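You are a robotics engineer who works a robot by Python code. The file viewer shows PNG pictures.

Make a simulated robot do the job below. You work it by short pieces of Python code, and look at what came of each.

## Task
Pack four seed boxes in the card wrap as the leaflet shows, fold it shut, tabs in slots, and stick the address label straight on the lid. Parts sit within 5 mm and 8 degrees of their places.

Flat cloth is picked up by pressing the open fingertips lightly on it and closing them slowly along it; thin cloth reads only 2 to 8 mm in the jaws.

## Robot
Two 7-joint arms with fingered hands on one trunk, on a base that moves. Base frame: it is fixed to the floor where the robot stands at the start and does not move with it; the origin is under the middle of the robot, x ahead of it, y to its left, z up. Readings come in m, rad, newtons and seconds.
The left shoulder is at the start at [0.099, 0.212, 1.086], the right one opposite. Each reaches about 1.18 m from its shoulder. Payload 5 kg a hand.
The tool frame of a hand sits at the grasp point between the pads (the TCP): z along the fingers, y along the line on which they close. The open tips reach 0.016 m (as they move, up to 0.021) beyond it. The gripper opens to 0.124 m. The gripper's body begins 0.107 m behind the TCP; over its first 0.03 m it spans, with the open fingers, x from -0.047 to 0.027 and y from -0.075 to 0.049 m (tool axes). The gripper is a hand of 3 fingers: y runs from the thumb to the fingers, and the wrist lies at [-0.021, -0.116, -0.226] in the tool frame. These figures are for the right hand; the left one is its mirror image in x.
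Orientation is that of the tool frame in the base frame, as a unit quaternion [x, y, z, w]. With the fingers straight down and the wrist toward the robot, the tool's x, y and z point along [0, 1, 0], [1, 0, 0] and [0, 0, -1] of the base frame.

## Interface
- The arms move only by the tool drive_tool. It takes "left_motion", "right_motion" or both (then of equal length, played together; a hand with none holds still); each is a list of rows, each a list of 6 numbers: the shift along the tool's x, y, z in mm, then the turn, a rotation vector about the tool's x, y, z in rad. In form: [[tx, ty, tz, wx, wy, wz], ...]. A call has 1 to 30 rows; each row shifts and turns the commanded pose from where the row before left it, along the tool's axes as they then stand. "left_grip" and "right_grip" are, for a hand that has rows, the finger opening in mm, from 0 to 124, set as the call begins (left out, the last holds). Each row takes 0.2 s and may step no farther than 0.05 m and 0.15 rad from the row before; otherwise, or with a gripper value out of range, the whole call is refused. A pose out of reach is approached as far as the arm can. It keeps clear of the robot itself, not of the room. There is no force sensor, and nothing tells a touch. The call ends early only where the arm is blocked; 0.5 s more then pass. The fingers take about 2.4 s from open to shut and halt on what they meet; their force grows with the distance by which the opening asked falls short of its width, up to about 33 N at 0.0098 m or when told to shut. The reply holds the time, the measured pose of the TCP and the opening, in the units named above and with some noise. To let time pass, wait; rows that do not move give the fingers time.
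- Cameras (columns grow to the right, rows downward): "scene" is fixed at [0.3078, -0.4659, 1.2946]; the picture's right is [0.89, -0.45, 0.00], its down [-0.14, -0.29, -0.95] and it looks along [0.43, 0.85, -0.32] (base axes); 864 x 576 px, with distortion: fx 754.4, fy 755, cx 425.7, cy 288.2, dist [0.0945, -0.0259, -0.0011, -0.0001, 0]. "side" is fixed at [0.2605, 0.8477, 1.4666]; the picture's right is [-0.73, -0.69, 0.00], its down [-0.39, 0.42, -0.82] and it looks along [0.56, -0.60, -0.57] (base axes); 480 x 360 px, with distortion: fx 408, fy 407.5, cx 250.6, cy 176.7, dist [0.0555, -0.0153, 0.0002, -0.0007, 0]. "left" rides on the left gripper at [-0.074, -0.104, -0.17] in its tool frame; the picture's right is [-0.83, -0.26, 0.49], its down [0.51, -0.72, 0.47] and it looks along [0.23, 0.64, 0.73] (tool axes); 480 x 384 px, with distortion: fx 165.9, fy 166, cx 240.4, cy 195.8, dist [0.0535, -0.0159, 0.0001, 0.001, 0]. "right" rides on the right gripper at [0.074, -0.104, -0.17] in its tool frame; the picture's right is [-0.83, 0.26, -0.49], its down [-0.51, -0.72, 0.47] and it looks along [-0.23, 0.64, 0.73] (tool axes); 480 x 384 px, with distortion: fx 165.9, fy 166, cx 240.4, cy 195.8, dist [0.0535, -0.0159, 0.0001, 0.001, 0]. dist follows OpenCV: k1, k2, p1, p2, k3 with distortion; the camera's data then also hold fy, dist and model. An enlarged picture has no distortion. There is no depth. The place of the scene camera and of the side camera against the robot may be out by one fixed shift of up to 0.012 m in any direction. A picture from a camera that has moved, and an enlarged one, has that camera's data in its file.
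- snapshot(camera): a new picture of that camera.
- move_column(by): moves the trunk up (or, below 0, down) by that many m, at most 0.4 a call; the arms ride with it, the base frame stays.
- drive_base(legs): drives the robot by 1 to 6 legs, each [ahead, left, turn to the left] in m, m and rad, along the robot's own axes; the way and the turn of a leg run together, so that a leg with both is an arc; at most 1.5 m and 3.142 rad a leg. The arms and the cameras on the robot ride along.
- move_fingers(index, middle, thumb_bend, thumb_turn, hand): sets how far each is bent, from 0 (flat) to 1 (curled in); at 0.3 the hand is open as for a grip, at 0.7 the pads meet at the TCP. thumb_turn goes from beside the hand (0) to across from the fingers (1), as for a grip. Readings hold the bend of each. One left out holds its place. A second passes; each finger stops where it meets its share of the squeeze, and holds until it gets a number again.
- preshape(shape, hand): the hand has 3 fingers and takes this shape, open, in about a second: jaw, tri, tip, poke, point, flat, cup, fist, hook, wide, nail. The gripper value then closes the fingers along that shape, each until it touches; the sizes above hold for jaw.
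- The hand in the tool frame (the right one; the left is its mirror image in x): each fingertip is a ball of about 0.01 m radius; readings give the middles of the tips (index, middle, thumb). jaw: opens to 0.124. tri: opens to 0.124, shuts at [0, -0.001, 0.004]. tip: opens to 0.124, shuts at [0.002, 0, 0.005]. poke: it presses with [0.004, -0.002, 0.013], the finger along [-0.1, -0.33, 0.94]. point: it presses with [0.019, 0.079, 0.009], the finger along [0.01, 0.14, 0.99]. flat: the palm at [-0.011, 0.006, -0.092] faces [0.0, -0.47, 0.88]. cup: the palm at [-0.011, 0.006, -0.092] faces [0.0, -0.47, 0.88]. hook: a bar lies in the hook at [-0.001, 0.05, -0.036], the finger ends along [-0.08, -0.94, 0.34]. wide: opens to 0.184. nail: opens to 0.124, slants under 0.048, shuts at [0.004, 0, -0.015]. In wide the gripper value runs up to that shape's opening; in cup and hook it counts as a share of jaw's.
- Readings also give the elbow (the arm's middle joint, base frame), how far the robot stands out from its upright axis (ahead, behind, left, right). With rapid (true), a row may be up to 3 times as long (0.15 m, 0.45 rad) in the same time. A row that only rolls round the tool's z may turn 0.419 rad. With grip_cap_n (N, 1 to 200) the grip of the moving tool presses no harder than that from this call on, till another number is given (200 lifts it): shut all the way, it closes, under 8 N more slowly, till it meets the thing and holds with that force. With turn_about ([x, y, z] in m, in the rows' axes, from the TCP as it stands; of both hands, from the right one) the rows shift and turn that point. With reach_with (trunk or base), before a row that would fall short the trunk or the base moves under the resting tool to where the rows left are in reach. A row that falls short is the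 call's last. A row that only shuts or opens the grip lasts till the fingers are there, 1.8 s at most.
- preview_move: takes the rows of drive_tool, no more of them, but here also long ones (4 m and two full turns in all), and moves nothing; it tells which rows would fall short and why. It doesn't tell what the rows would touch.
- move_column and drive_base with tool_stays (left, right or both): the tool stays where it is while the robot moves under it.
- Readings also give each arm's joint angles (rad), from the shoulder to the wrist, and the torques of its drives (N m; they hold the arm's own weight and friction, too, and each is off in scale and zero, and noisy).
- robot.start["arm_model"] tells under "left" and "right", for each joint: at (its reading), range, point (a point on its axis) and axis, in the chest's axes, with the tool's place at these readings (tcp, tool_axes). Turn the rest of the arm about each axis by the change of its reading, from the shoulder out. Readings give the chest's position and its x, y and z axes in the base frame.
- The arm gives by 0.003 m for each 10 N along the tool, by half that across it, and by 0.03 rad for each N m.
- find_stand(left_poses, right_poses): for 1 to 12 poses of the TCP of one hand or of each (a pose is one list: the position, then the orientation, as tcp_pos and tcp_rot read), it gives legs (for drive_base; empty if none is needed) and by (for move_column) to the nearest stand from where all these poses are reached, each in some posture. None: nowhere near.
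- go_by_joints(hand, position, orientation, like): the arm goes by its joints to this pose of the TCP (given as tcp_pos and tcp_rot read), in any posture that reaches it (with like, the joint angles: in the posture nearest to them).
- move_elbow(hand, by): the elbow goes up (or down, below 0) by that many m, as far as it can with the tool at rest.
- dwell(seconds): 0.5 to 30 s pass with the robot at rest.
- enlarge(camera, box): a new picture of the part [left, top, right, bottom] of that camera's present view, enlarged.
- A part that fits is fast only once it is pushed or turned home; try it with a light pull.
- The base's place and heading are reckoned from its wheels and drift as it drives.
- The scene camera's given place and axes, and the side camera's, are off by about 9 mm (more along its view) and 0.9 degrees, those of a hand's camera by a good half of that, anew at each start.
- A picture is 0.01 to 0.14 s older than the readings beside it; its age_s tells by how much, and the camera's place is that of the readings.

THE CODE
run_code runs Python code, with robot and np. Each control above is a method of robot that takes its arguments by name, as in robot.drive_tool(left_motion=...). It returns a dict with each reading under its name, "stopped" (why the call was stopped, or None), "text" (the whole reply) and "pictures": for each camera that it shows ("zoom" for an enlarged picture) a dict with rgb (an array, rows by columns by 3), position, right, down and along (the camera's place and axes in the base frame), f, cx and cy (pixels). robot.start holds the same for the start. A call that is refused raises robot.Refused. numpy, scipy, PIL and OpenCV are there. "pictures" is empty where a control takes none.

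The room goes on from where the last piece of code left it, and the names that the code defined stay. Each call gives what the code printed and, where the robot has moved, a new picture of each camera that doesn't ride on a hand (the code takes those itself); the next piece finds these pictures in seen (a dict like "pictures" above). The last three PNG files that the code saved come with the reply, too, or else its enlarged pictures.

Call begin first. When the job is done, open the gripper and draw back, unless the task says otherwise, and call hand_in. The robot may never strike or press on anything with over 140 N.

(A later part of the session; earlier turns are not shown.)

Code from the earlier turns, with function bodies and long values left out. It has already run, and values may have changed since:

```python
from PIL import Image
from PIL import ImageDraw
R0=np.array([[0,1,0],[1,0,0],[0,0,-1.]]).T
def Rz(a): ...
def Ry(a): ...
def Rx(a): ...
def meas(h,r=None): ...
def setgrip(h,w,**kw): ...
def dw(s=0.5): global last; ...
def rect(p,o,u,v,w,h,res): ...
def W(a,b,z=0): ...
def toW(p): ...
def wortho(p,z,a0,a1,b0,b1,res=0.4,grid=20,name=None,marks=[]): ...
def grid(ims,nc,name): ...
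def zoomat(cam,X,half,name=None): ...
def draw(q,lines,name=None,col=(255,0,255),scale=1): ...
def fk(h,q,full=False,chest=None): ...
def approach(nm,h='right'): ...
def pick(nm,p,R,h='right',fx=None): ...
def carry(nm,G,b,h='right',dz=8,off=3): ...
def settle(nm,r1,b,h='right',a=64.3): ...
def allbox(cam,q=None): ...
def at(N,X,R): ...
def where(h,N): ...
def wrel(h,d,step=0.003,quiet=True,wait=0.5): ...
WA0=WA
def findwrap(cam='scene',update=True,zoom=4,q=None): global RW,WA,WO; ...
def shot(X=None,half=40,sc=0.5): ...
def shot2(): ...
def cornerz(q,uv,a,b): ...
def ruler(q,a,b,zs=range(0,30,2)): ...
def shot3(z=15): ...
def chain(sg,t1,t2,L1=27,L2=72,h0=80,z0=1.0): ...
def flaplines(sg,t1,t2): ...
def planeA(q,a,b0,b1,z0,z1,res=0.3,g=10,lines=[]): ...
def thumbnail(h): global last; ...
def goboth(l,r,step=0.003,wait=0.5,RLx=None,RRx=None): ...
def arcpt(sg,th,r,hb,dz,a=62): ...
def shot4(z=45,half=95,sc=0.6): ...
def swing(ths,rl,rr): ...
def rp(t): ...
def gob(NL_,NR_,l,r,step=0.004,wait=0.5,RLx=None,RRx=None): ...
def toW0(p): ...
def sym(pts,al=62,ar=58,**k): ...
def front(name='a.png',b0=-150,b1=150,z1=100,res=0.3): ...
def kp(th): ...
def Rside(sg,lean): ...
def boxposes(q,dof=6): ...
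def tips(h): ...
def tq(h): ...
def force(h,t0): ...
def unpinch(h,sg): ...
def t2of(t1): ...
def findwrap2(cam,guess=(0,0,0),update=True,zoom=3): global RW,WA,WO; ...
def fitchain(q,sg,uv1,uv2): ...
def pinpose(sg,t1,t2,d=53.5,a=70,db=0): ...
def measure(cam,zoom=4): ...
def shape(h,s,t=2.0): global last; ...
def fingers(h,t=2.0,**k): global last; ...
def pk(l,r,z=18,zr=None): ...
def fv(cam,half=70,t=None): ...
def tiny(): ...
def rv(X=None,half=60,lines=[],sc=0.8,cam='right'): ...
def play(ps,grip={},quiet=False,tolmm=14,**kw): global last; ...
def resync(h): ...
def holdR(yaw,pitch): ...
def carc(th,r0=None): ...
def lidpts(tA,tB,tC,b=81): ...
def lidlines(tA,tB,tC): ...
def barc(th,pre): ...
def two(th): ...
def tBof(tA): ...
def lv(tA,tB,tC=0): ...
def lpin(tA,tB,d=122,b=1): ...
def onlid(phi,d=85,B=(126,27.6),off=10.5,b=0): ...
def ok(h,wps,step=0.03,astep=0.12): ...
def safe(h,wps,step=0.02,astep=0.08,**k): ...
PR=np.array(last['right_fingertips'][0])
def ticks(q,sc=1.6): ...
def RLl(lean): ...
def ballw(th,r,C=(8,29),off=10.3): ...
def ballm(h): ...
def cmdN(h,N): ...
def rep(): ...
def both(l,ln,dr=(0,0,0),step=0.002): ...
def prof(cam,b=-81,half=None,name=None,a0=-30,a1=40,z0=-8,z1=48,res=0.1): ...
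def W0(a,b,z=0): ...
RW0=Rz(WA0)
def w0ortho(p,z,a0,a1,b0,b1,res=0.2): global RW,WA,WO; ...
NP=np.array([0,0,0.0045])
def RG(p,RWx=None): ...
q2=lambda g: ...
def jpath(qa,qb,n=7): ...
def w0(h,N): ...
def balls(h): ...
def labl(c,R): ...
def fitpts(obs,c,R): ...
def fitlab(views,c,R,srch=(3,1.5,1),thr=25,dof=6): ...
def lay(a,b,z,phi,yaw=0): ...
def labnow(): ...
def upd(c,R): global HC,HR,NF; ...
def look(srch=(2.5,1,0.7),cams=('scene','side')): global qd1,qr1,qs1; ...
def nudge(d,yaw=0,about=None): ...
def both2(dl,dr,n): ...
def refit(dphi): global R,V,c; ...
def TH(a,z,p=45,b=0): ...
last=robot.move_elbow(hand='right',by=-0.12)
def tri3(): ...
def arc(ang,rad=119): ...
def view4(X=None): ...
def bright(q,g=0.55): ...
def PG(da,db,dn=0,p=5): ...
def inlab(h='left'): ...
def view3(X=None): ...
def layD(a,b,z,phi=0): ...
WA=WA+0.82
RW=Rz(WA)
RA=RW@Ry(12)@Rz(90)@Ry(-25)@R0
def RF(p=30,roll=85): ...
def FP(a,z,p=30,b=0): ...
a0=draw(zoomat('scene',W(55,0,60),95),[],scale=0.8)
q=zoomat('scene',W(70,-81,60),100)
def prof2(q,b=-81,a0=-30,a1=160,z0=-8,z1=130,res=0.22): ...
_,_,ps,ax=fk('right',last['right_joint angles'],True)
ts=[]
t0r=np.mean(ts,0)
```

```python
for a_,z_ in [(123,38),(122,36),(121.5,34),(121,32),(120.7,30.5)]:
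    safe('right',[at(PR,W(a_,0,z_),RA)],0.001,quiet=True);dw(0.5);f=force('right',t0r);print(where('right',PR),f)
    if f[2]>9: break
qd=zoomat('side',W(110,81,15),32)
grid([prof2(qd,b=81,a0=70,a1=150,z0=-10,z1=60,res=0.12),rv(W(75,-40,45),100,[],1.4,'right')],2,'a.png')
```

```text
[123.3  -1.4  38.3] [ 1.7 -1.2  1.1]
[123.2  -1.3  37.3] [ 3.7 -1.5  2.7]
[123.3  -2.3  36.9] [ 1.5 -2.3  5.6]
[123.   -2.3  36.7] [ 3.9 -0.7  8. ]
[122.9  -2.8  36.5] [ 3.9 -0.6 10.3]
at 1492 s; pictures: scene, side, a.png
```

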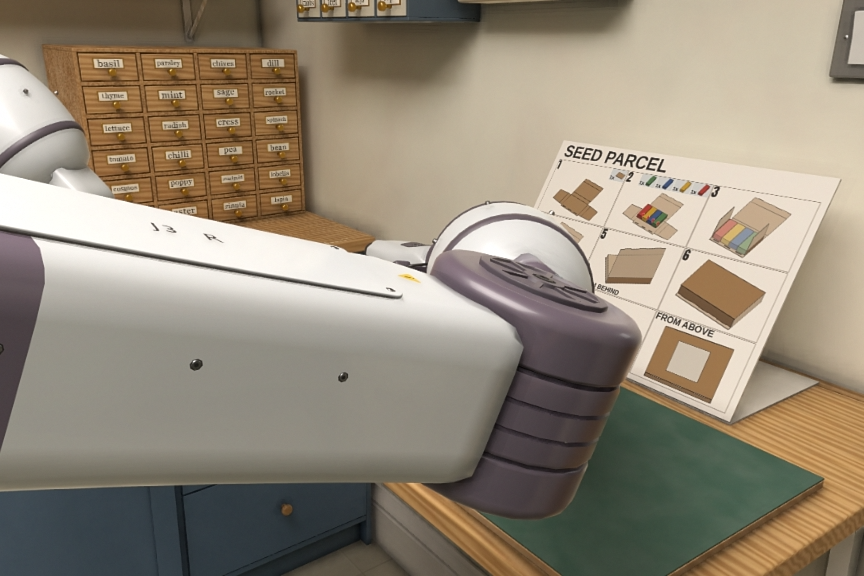

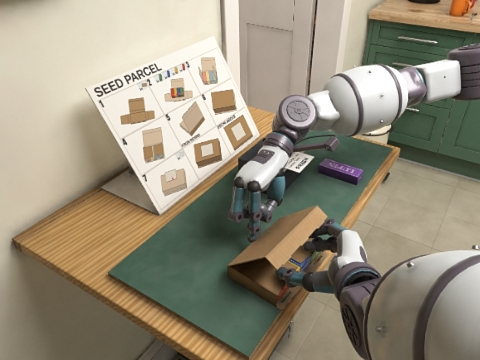

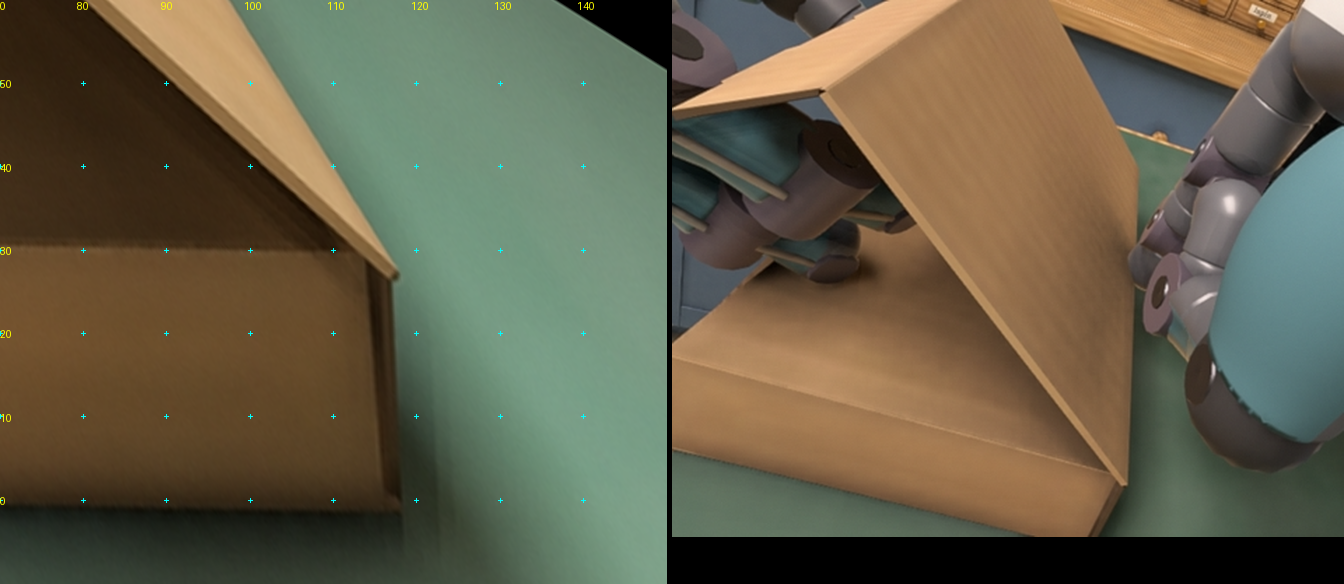

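```python
safe('left',[FP(27,44),FP(10,44),FP(-30,44)],step=0.003,quiet=True);dw(0.8)
def view5():
    qd=zoomat('side',W(55,81,35),60)
    grid([prof2(qd,b=81,a0=-30,a1=135,z0=-10,z1=110,res=0.24),rv(W(50,-50,40),100,[],1.3,'right'),rv(W(15,0,35),70,[],1.3,'left')],2,'a.png')
view5()
```

```text
at 1498 s; pictures: scene, side, a.png
```

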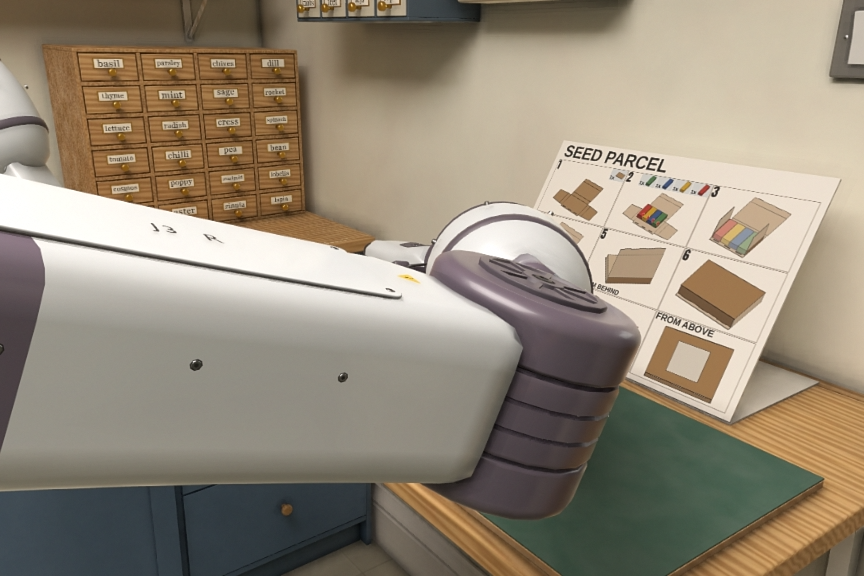

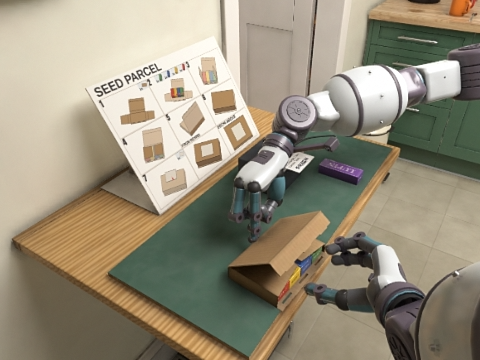

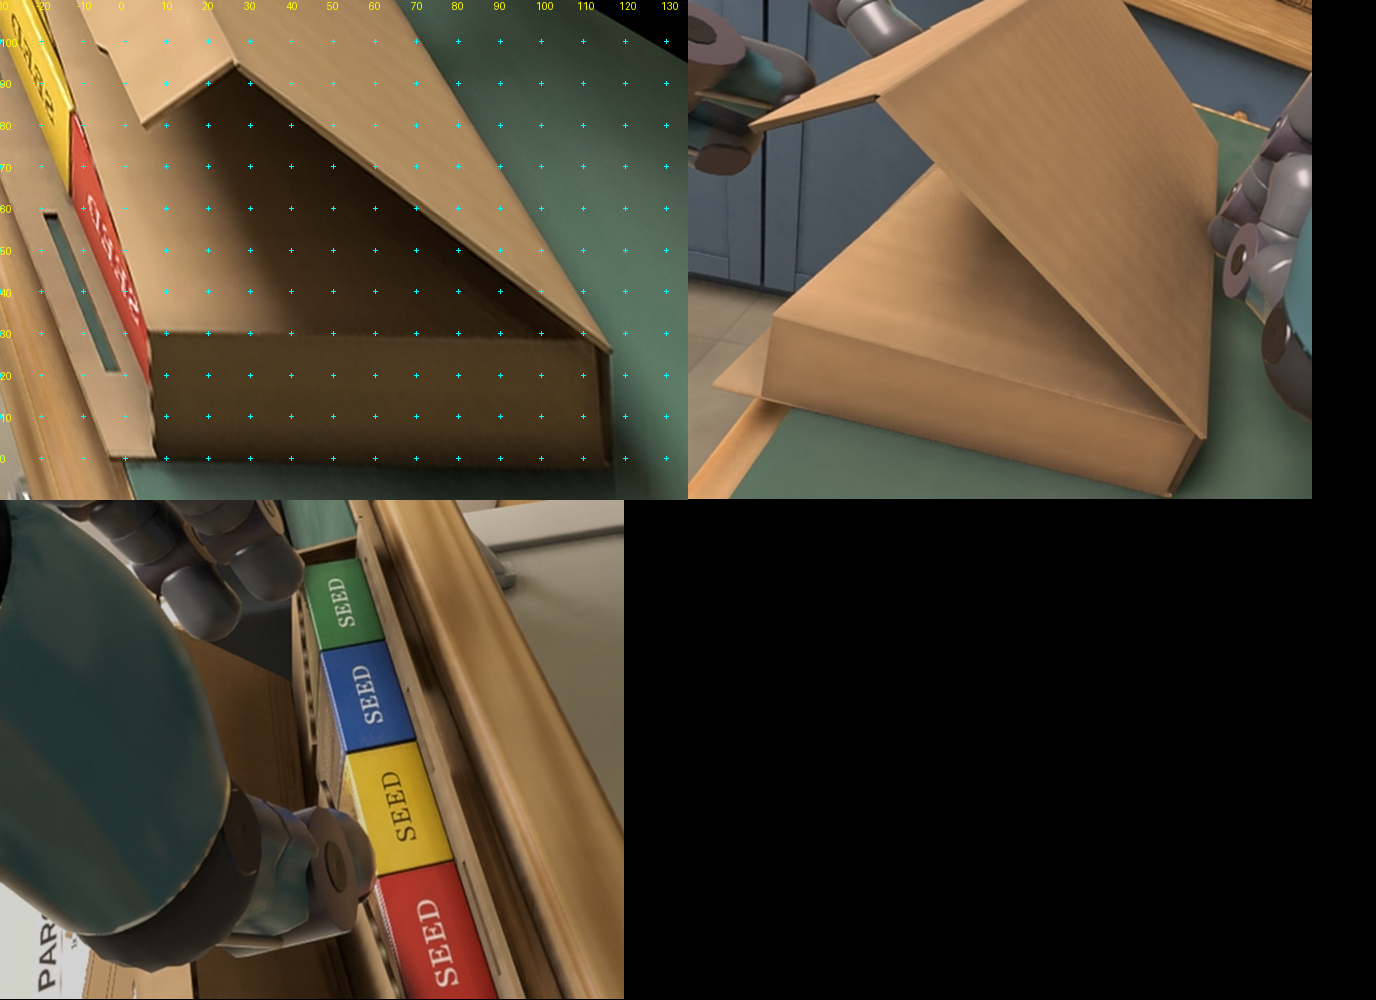

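```python
safe('left',[FP(-45,70),at(NP,W(-25,0,110),RW@Ry(30)@Rx(45)@Ry(-90)@R0),at(NP,W(10,0,140),RW@Ry(33)@Rx(10)@Ry(-90)@R0)],0.012,0.06)
setgrip('left',21,grip_cap_n=25);dw(1.3);resync('left');print(tips('left'))
qd2=zoomat('side',W(10,0,5),60);ql2=zoomat('left',W(10,0,5),75)
grid([wortho(x,2,-20,30,-95,95,0.15,10) for x in (qd2,ql2)],1,'a.png')
```

```text
left t=1504.1 pos [0.537  0.4129 1.036 ] err mm [-1.3  0.   2.3] deg [-0.   0.3 -0. ] w 0.0614 q [ 0.49  1.79 -0.94  2.44  2.08  1.14 -0.9 ]
left t=1506.2 pos [0.5374 0.4121 1.0352] err mm [-0.9 -0.8  1.5] deg [0.1 0.1 0.1] w 0.0208 q [ 0.49  1.79 -0.94  2.44  2.08  1.14 -0.9 ]
resync left [0.3 0.5 0.9]
[[-8.3, 19.5, 5.8], [14.9, 19.2, 5.8], [0.0, -21.2, 4.0]]
at 1508 s; pictures: scene, side, a.png
```

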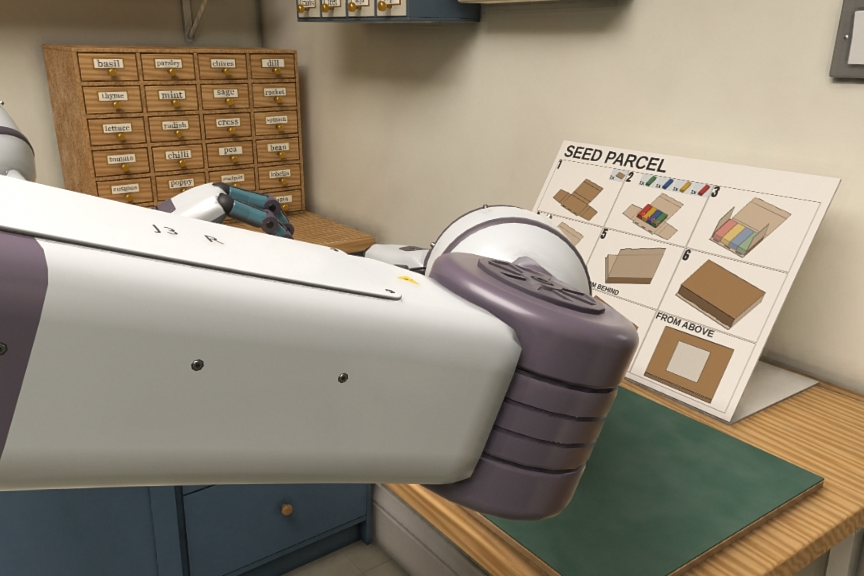

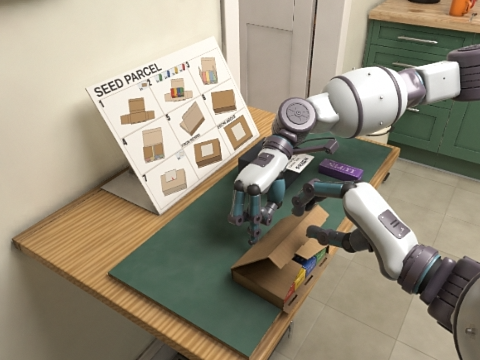

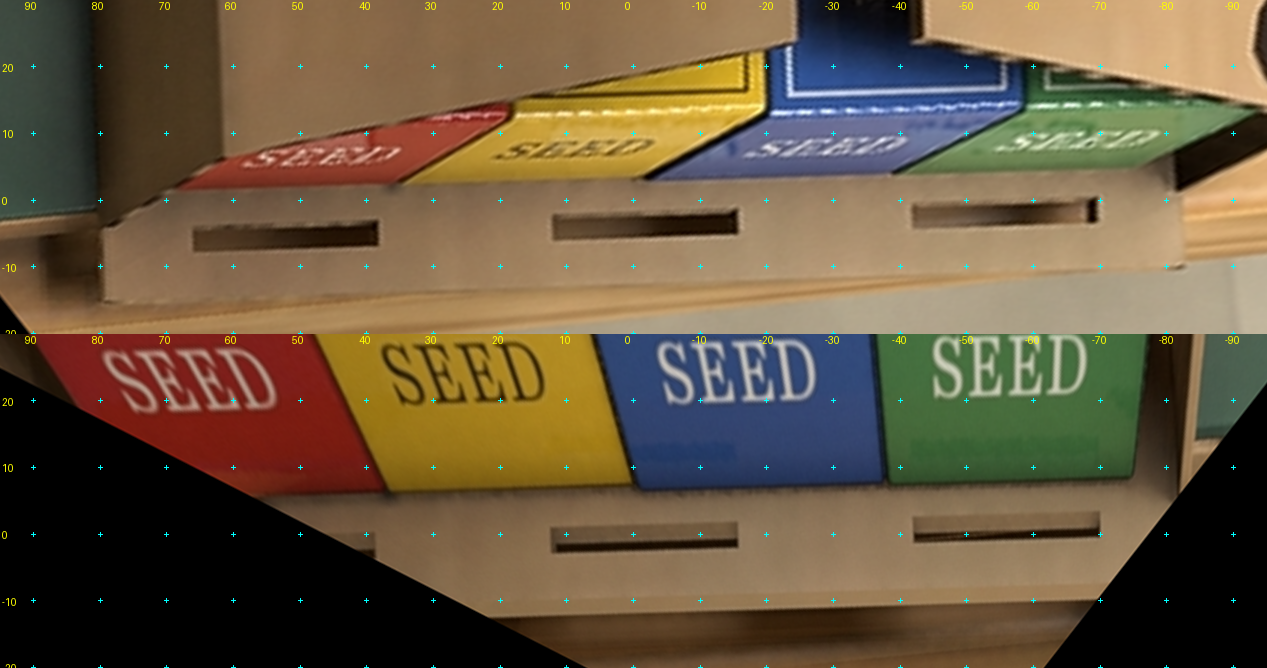

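```python
print(where('right',PR),cmdN('right',PR),force('right',t0r))
qd=zoomat('side',W(55,81,35),60)
grid([prof2(qd,b=81,a0=-30,a1=135,z0=-10,z1=110,res=0.24),rv(W(80,-30,30),80,[],1.3,'right')],2,'a.png')
```

```text
[121.7  -2.2  31.4] [120.7   0.   30.5] [-0.6 -1.9  0.7]
at 1508 s; pictures: a.png
```

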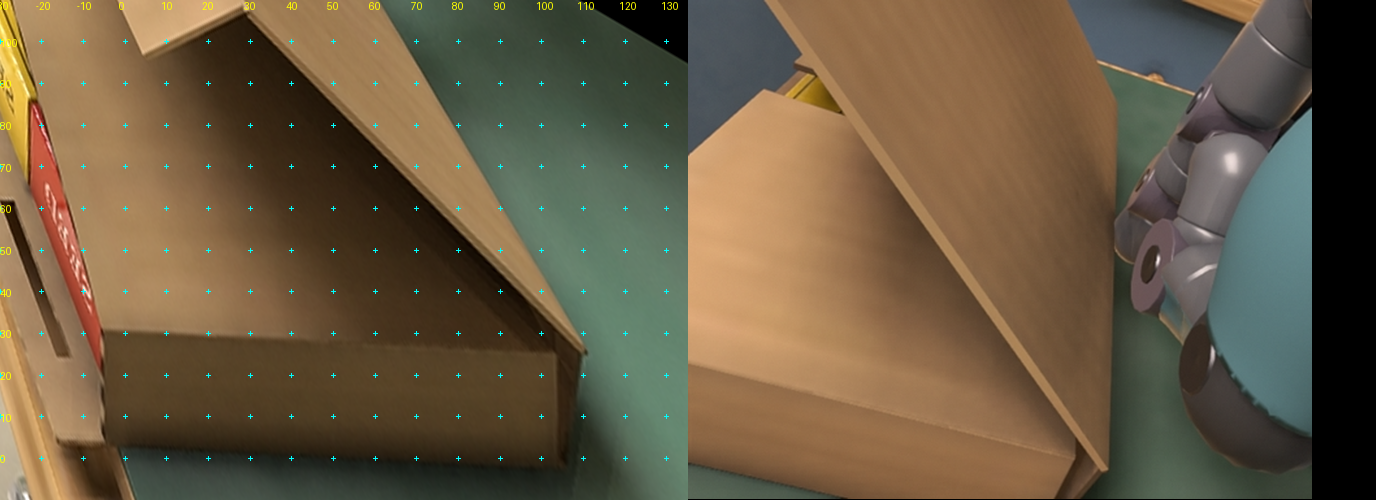

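```python
safe('right',[at(PR,W(135,0,34),RA),at(PR,W(150,0,70),RA),at(PR,W(170,-20,130),RA)],0.006)
safe('right',[at(PR,W(150,-130,220),RW@Rz(75)@Ry(-15)@R0),(np.array([0.66,-0.1,1.22]),Rz(30)@R0),(np.array([0.62,-0.37,1.2]),Rz(10)@R0)],0.03,0.1)
WO=W(-12.6,-2,0);WA=WA+1.85;RW=Rz(WA);print(WO,WA)
safe('left',[at(NP,W(-20,0,115),RW@Ry(28)@Rx(45)@Ry(-90)@R0),FP(-30,70)],0.012,0.06);setgrip('left',62);dw(1.3);resync('left')
safe('left',[FP(-10,52)],0.006);dw(0.5)
qs2=zoomat('scene',W(20,0,10),85)
grid([prof2(zoomat('scene',W(70,-81,60),100)),wortho(qs2,2,-15,35,-95,95,0.22,10)],1,'a.png')
```

```text
right t=1512.9 pos [0.7072 0.4014 1.0247] err mm [-0.6 -1.6  1.9] deg [ 0.3 -0.3 -0.1] w 0.0 q [ 1.74 -0.03 -1.44  1.03  2.21 -0.83 -0.85]
right t=1519.2 pos [ 0.6214 -0.3723  1.1949] err mm [ 1.4 -2.3 -5.1] deg [ 0.4 -0.4  0.2] w 0.0 q [ 2.57  1.4  -1.91  2.12  1.44 -1.18  0.59]
[0.5196 0.4094 0.8912] 6.269472978135049
left t=1524.3 pos [0.4862 0.4063 0.9628] err mm [ 0.3  0.6 -0.6] deg [-0.1 -0.2 -0.1] w 0.0208 q [ 0.28  2.01 -0.85  2.36  1.54  0.65 -1.41]
left t=1525.5 pos [0.4863 0.4061 0.963 ] err mm [ 0.4  0.4 -0.4] deg [-0.1 -0.2 -0.1] w 0.0602 q [ 0.28  2.01 -0.85  2.36  1.54  0.65 -1.41]
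resync left [-0.2 -0.9 -0.5]
left t=1528.8 pos [0.5047 0.4061 0.9455] err mm [-1.1 -1.8  0. ] deg [-0.1  0.2 -0.3] w 0.0603 q [ 0.26  1.94 -0.79  2.31  1.55  0.59 -1.42]
at 1529 s; pictures: scene, side, a.png
```

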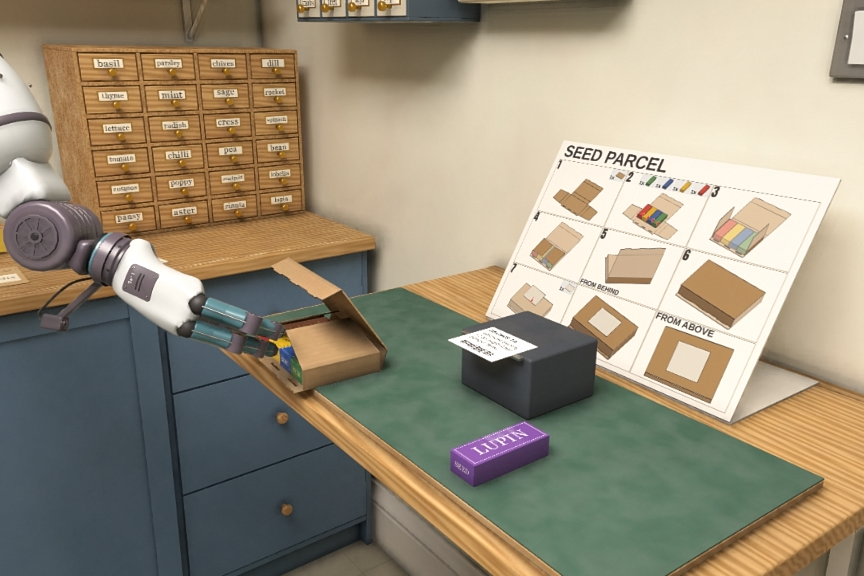

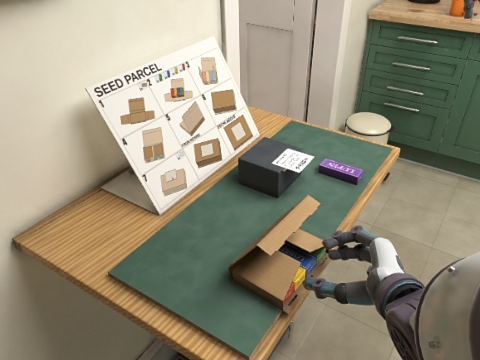

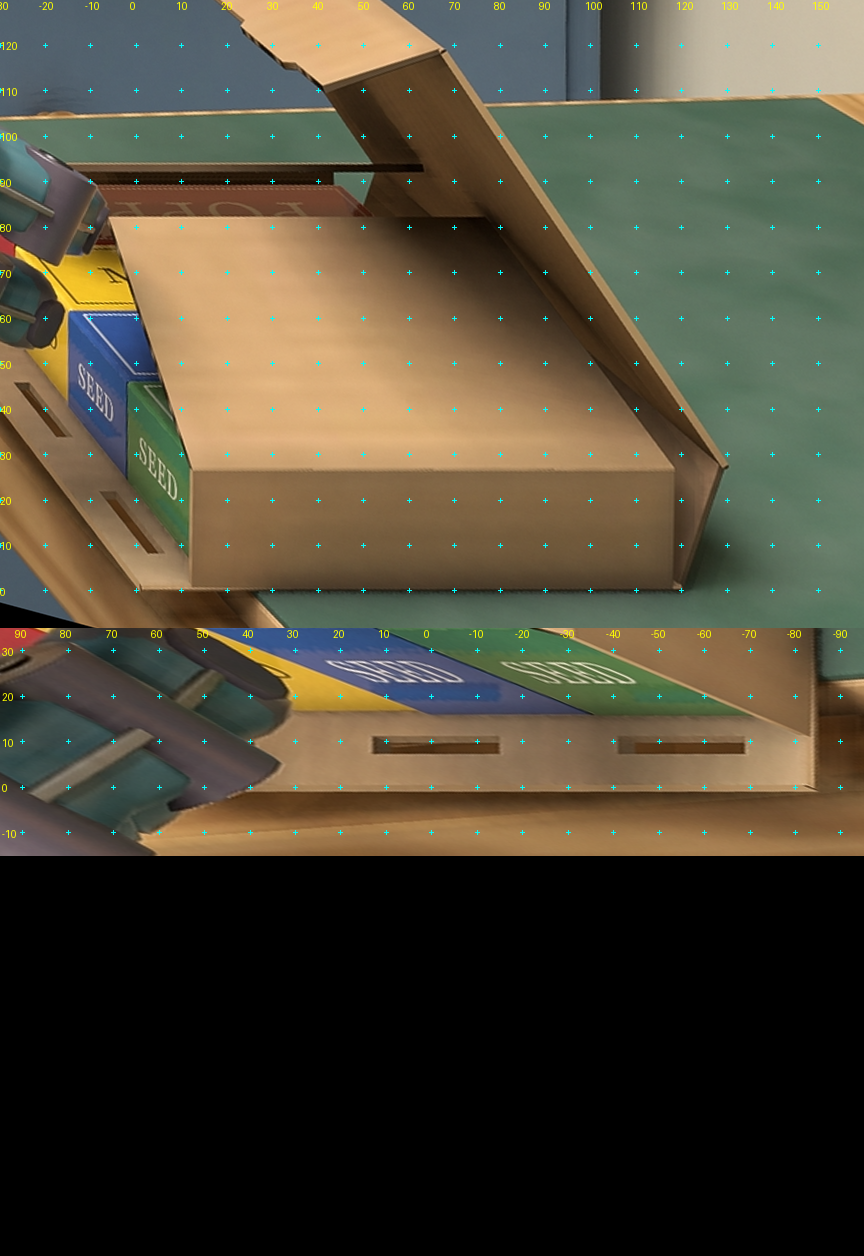

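```python
safe('left',[FP(-5,64),FP(45,64)],step=0.004,quiet=True)
safe('left',[FP(45,46)],step=0.003,quiet=True);dw(0.5)
ts=[]
for i in range(3): dw(0.5);ts.append(tq('left'))
t0l=np.mean(ts,0)
for z_ in (42,40,38.8,37.6,36.5):
    safe('left',[FP(45,z_)],step=0.002,quiet=True);dw(0.5);f=force('left',t0l);print(where('left',NP),f)
    if f[2]>4: break
safe('left',[FP(60,z_)],step=0.002,quiet=True);dw(0.5);print(where('left',NP),force('left',t0l))
prof2(zoomat('scene',W(70,-81,60),100)).save('a.png')
```

```text
[46.2 -0.5 42.4] [ 2.2 -1.2  0.2]
[46.2 -0.8 42.4] [1.3 0.4 5.2]
[57.6 -2.2 43.1] [-2.2 -0.4  5.1]
at 1542 s; pictures: scene, side, a.png
```

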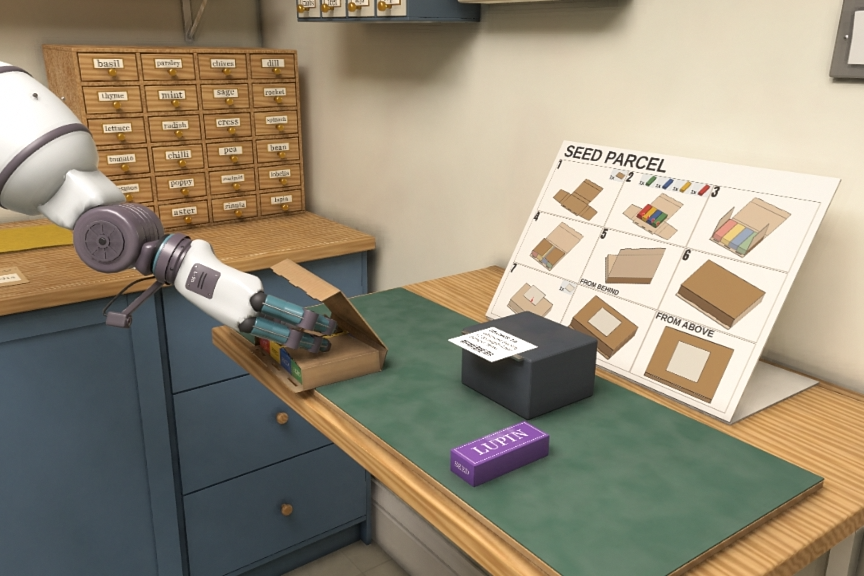

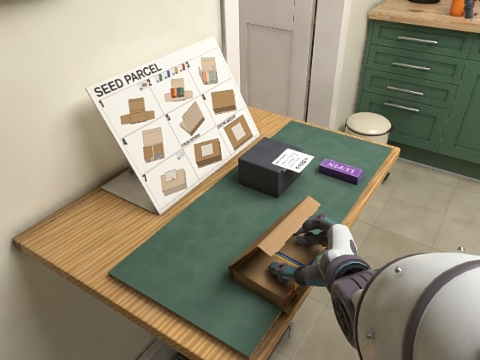

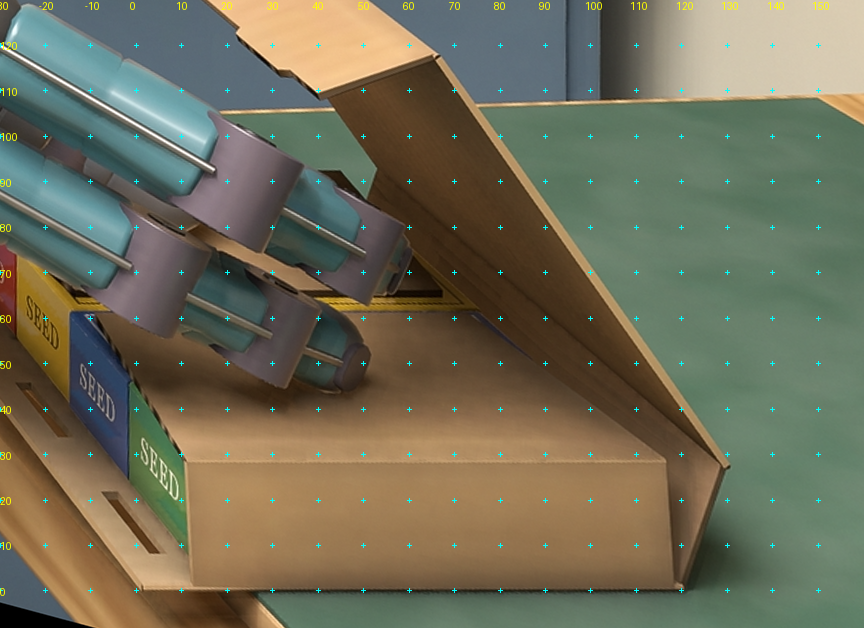

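```python
safe('left',[FP(56,62),FP(-10,62),FP(-35,45,22)],step=0.005,quiet=True)
def LP(a0,z,b0=10): return at(NP,W0(a0,b0,z),RW0@Ry(15)@Rx(86)@Ry(-90)@R0)
safe('left',[LP(-55,20)],step=0.006,astep=0.03,quiet=True);resync('left')
safe('left',[LP(-52,6)],step=0.003,quiet=True);dw(0.6)
print([toW0(b[0]).round(1).tolist() for b in balls('left')])
ML=[[W0(-6,-150,0),W0(-6,150,0)]]
grid([draw(zoomat('scene',W(0,0,10),70),balls('left')+ML,scale=0.8),draw(zoomat('side',W(0,0,10),55),balls('left')+ML,scale=1.4),rv(W(0,-20,5),60,balls('left')+ML,1.3,'left')],2,'a.png')
```

```text
resync left [-0.4 -1.   0.2]
[[-51.7, -31.0, 0.1], [-45.3, -29.9, 24.0], [-52.5, 52.1, 4.2]]
at 1552 s; pictures: scene, side, a.png
```

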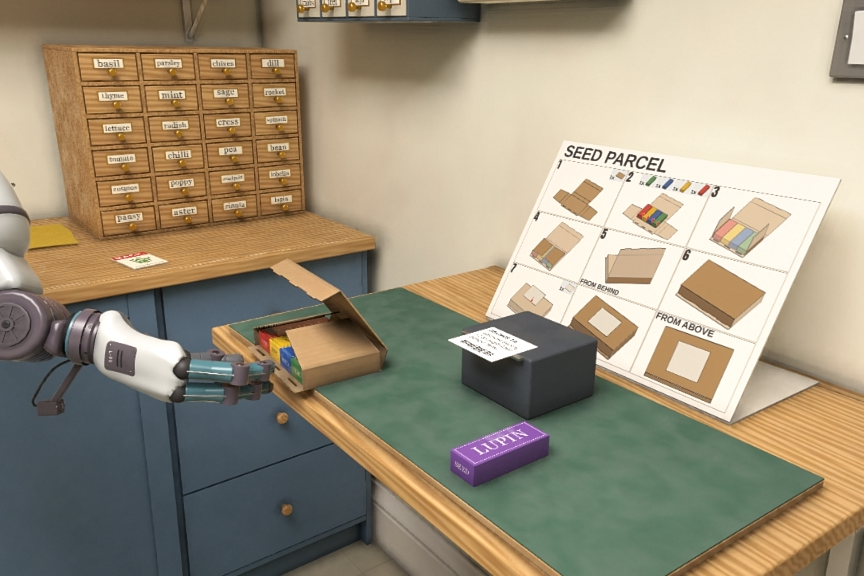

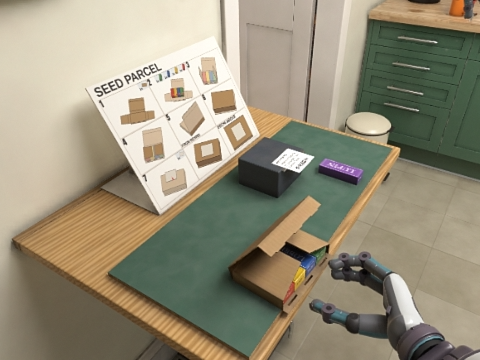

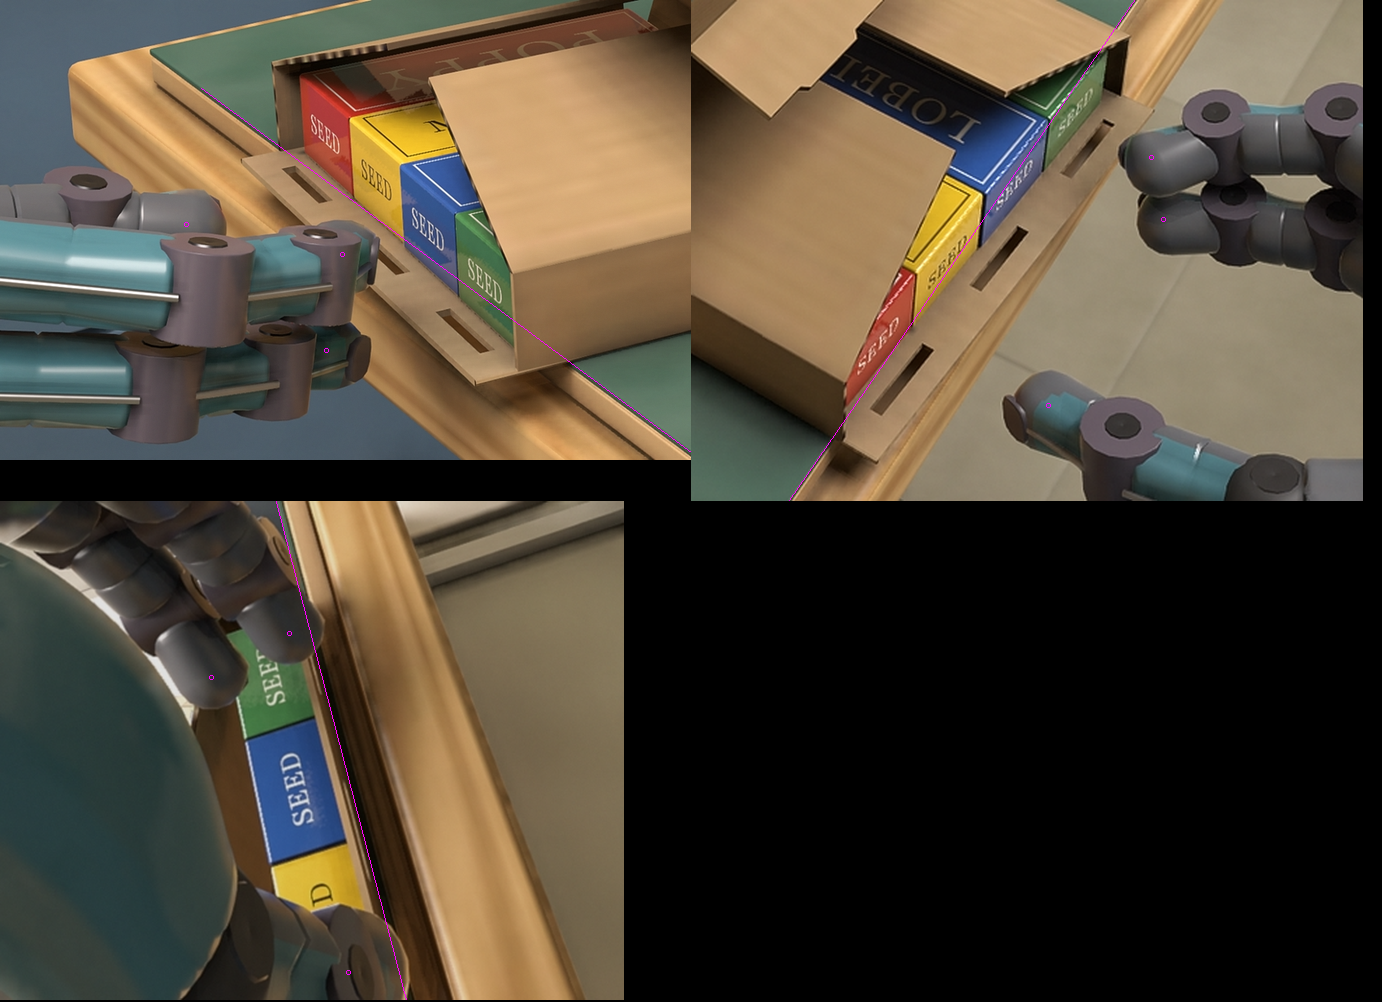

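```python
def LP(a0,z,b0=10): return at(NP,W0(a0,b0,z),RW0@Ry(15)@Rx(84)@Ry(-90)@R0)
safe('left',[LP(-46,7.3)],step=0.002,astep=0.02,quiet=True);dw(0.5);print([toW0(b[0]).round(1).tolist() for b in balls('left')])
safe('left',[LP(-31,7.3)],step=0.0015,quiet=True);dw(0.5);print([toW0(b[0]).round(1).tolist() for b in balls('left')])
a0=draw(zoomat('side',W(0,0,10),55),ML,scale=1.4)
safe('left',[LP(-20.5,7.3)],step=0.0015,quiet=True);dw(0.5);print([toW0(b[0]).round(1).tolist() for b in balls('left')])
grid([a0,draw(zoomat('side',W(0,0,10),55),ML,scale=1.4),draw(zoomat('scene',W(0,0,10),70),ML,scale=0.8)],2,'a.png')
```

```text
[[-46.2, -29.4, 0.9], [-39.6, -27.3, 24.8], [-47.3, 53.9, 1.7]]
[[-31.7, -30.3, 3.5], [-24.8, -27.4, 27.0], [-32.2, 53.8, 3.9]]
[[-22.2, -31.1, 5.1], [-15.3, -28.1, 28.6], [-24.2, 51.4, 5.7]]
at 1559 s; pictures: scene, side, a.png
```

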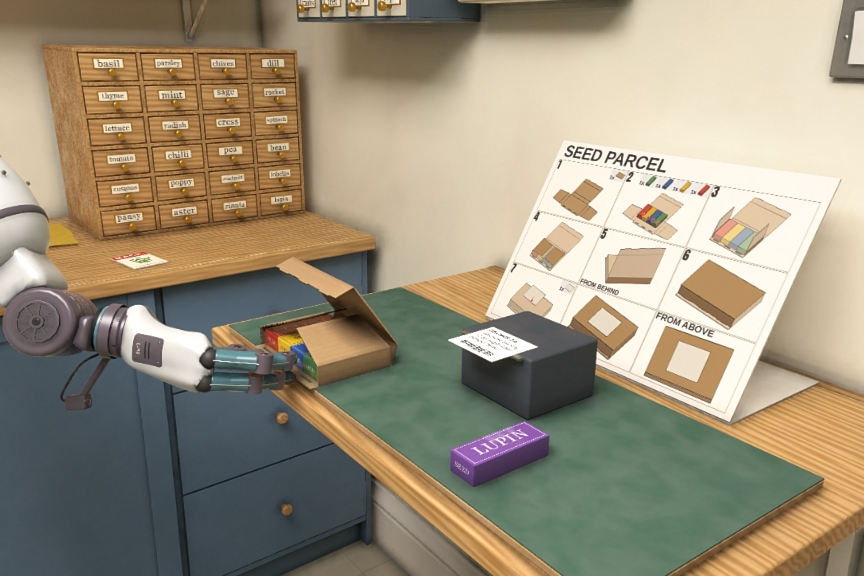

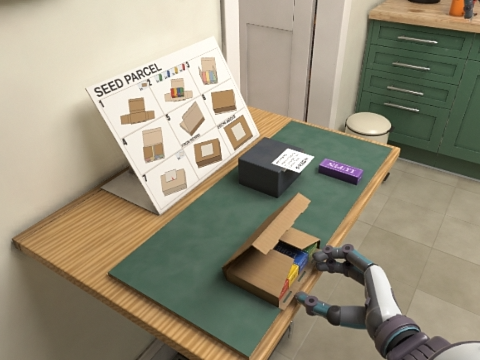

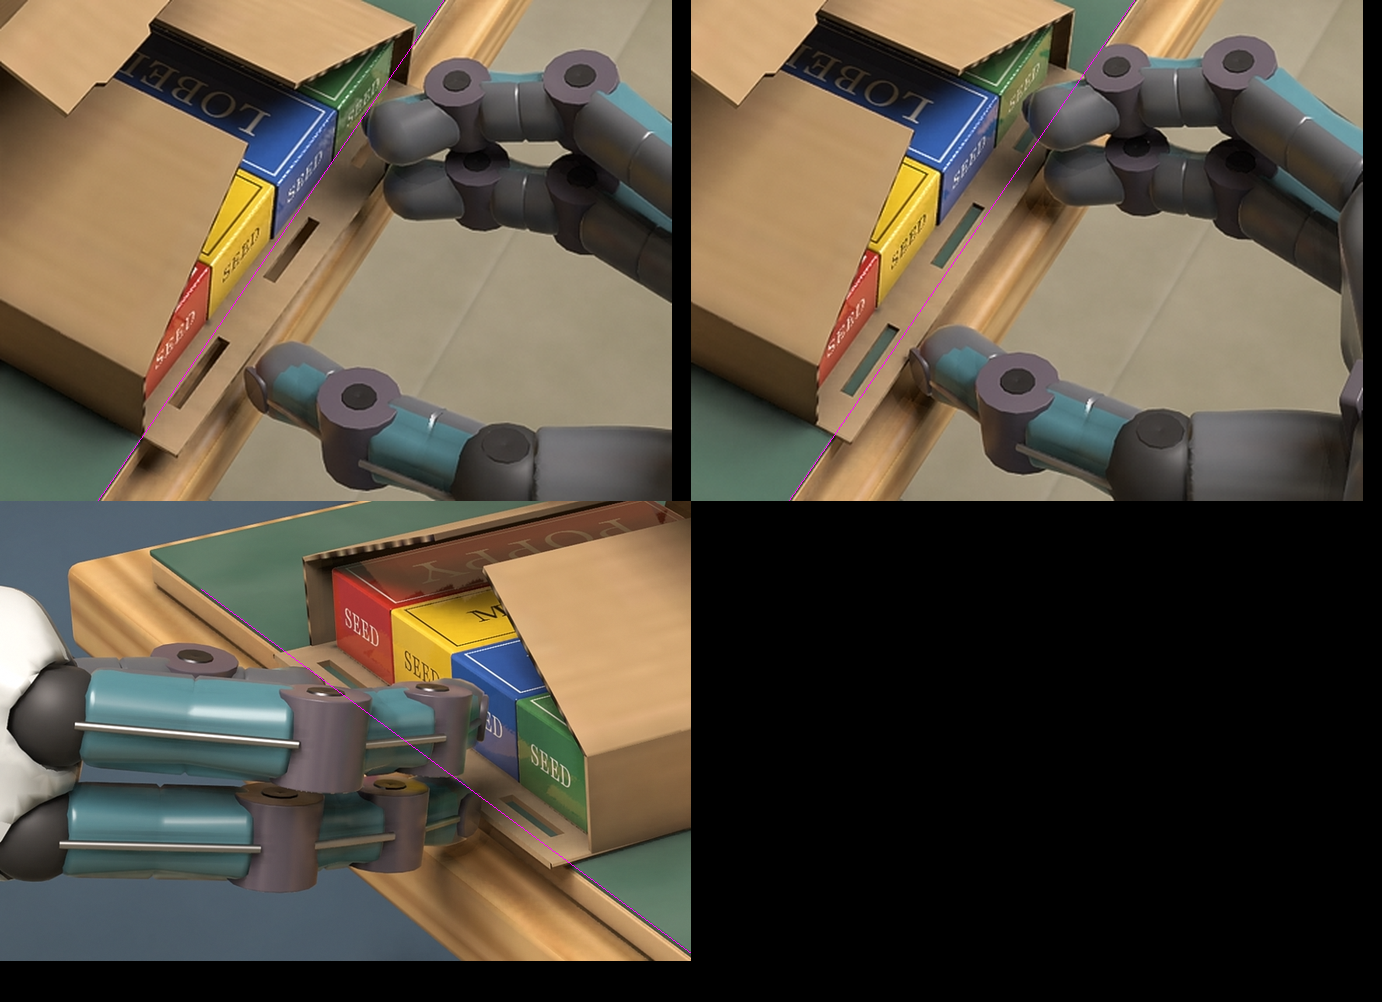

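```python
safe('left',[LP(-17.5,7.0)],step=0.0015,quiet=True);dw(0.5)
safe('left',[LP(-45,10),LP(-50,60),at(NP,W0(-25,5,110),RW0@Ry(18)@Rx(45)@Ry(-90)@R0),at(NP,W0(10,0,160),RW0@Ry(20)@Ry(-90)@R0)],0.012,0.06)
setgrip('left',21,grip_cap_n=25);dw(1.3);resync('left');print(tips('left'))
WO=W0(-8,8,0);WA=WA0;RW=Rz(WA)
qs2=zoomat('scene',W(15,0,10),85);qd2=zoomat('side',W(15,0,10),60)
grid([wortho(x,2,-15,30,-95,95,0.15,10) for x in (qs2,qd2)],1,'a.png')
```

```text
left t=1567.7 pos [0.5518 0.4047 1.0538] err mm [-1.5  0.5  1.1] deg [-0.1 -0.1 -0.3] w 0.0626 q [ 0.44  1.56 -0.87  2.41  2.01  1.41 -0.97]
left t=1569.6 pos [0.5519 0.405  1.0537] err mm [-1.4  0.8  1. ] deg [-0.  -0.2 -0.3] w 0.0184 q [ 0.44  1.56 -0.87  2.41  2.01  1.41 -0.97]
resync left [ 0.5  0.5 -0.8]
[[-7.5, 19.9, 5.0], [15.7, 21.3, 4.8], [0.1, -21.2, 3.9]]
at 1572 s; pictures: scene, side, a.png
```

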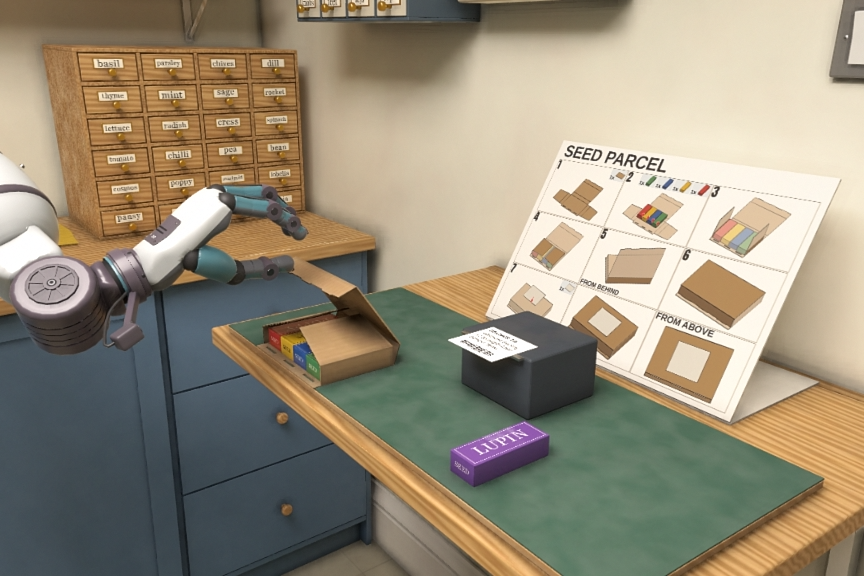

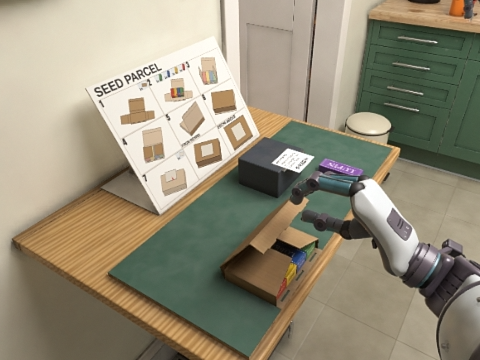

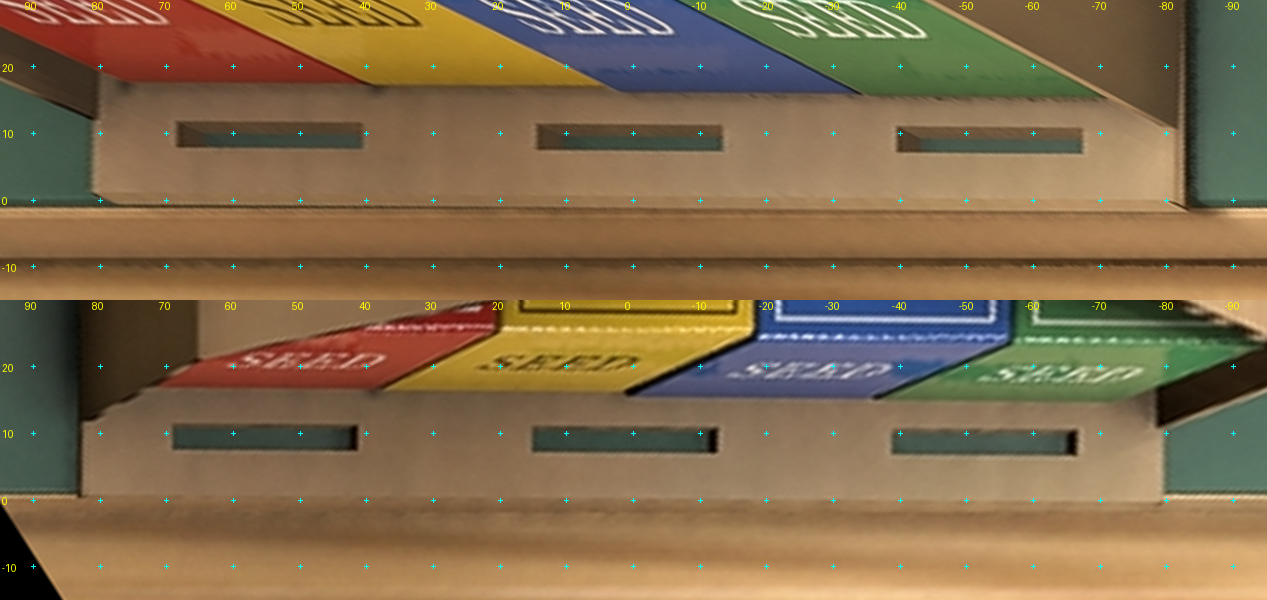

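```python
WO=W(0.3,0.8,0);WA=WA-0.45;RW=Rz(WA);print(WO,WA)
RA=RW@Ry(12)@Rz(90)@Ry(-25)@R0
NT=np.array([0,-0.0212,0.0039])
ims=[prof2(zoomat('scene',W(65,-81,62),105),res=0.28)]
safe('left',[TH(30,145,22),TH(71,143,22),TH(72,134,22)],step=0.006,quiet=True);dw(0.5);print(where('left',NT))
safe('left',[TH(63,124,22),TH(49,114,22),TH(36,104,22)],step=0.003,quiet=True);dw(0.6);print(where('left',NT))
ims.append(prof2(zoomat('scene',W(65,-81,62),105),res=0.28))
ims.append(draw(zoomat('scene',W(55,0,75),105),[],scale=0.78))
grid(ims,2,'a.png')
```

```text
[0.5385 0.4105 0.8912] 9.8
[ 71.3   0.6 135.8]
[ 36.5  -0.4 103.6]
at 1579 s; pictures: scene, side, a.png
```

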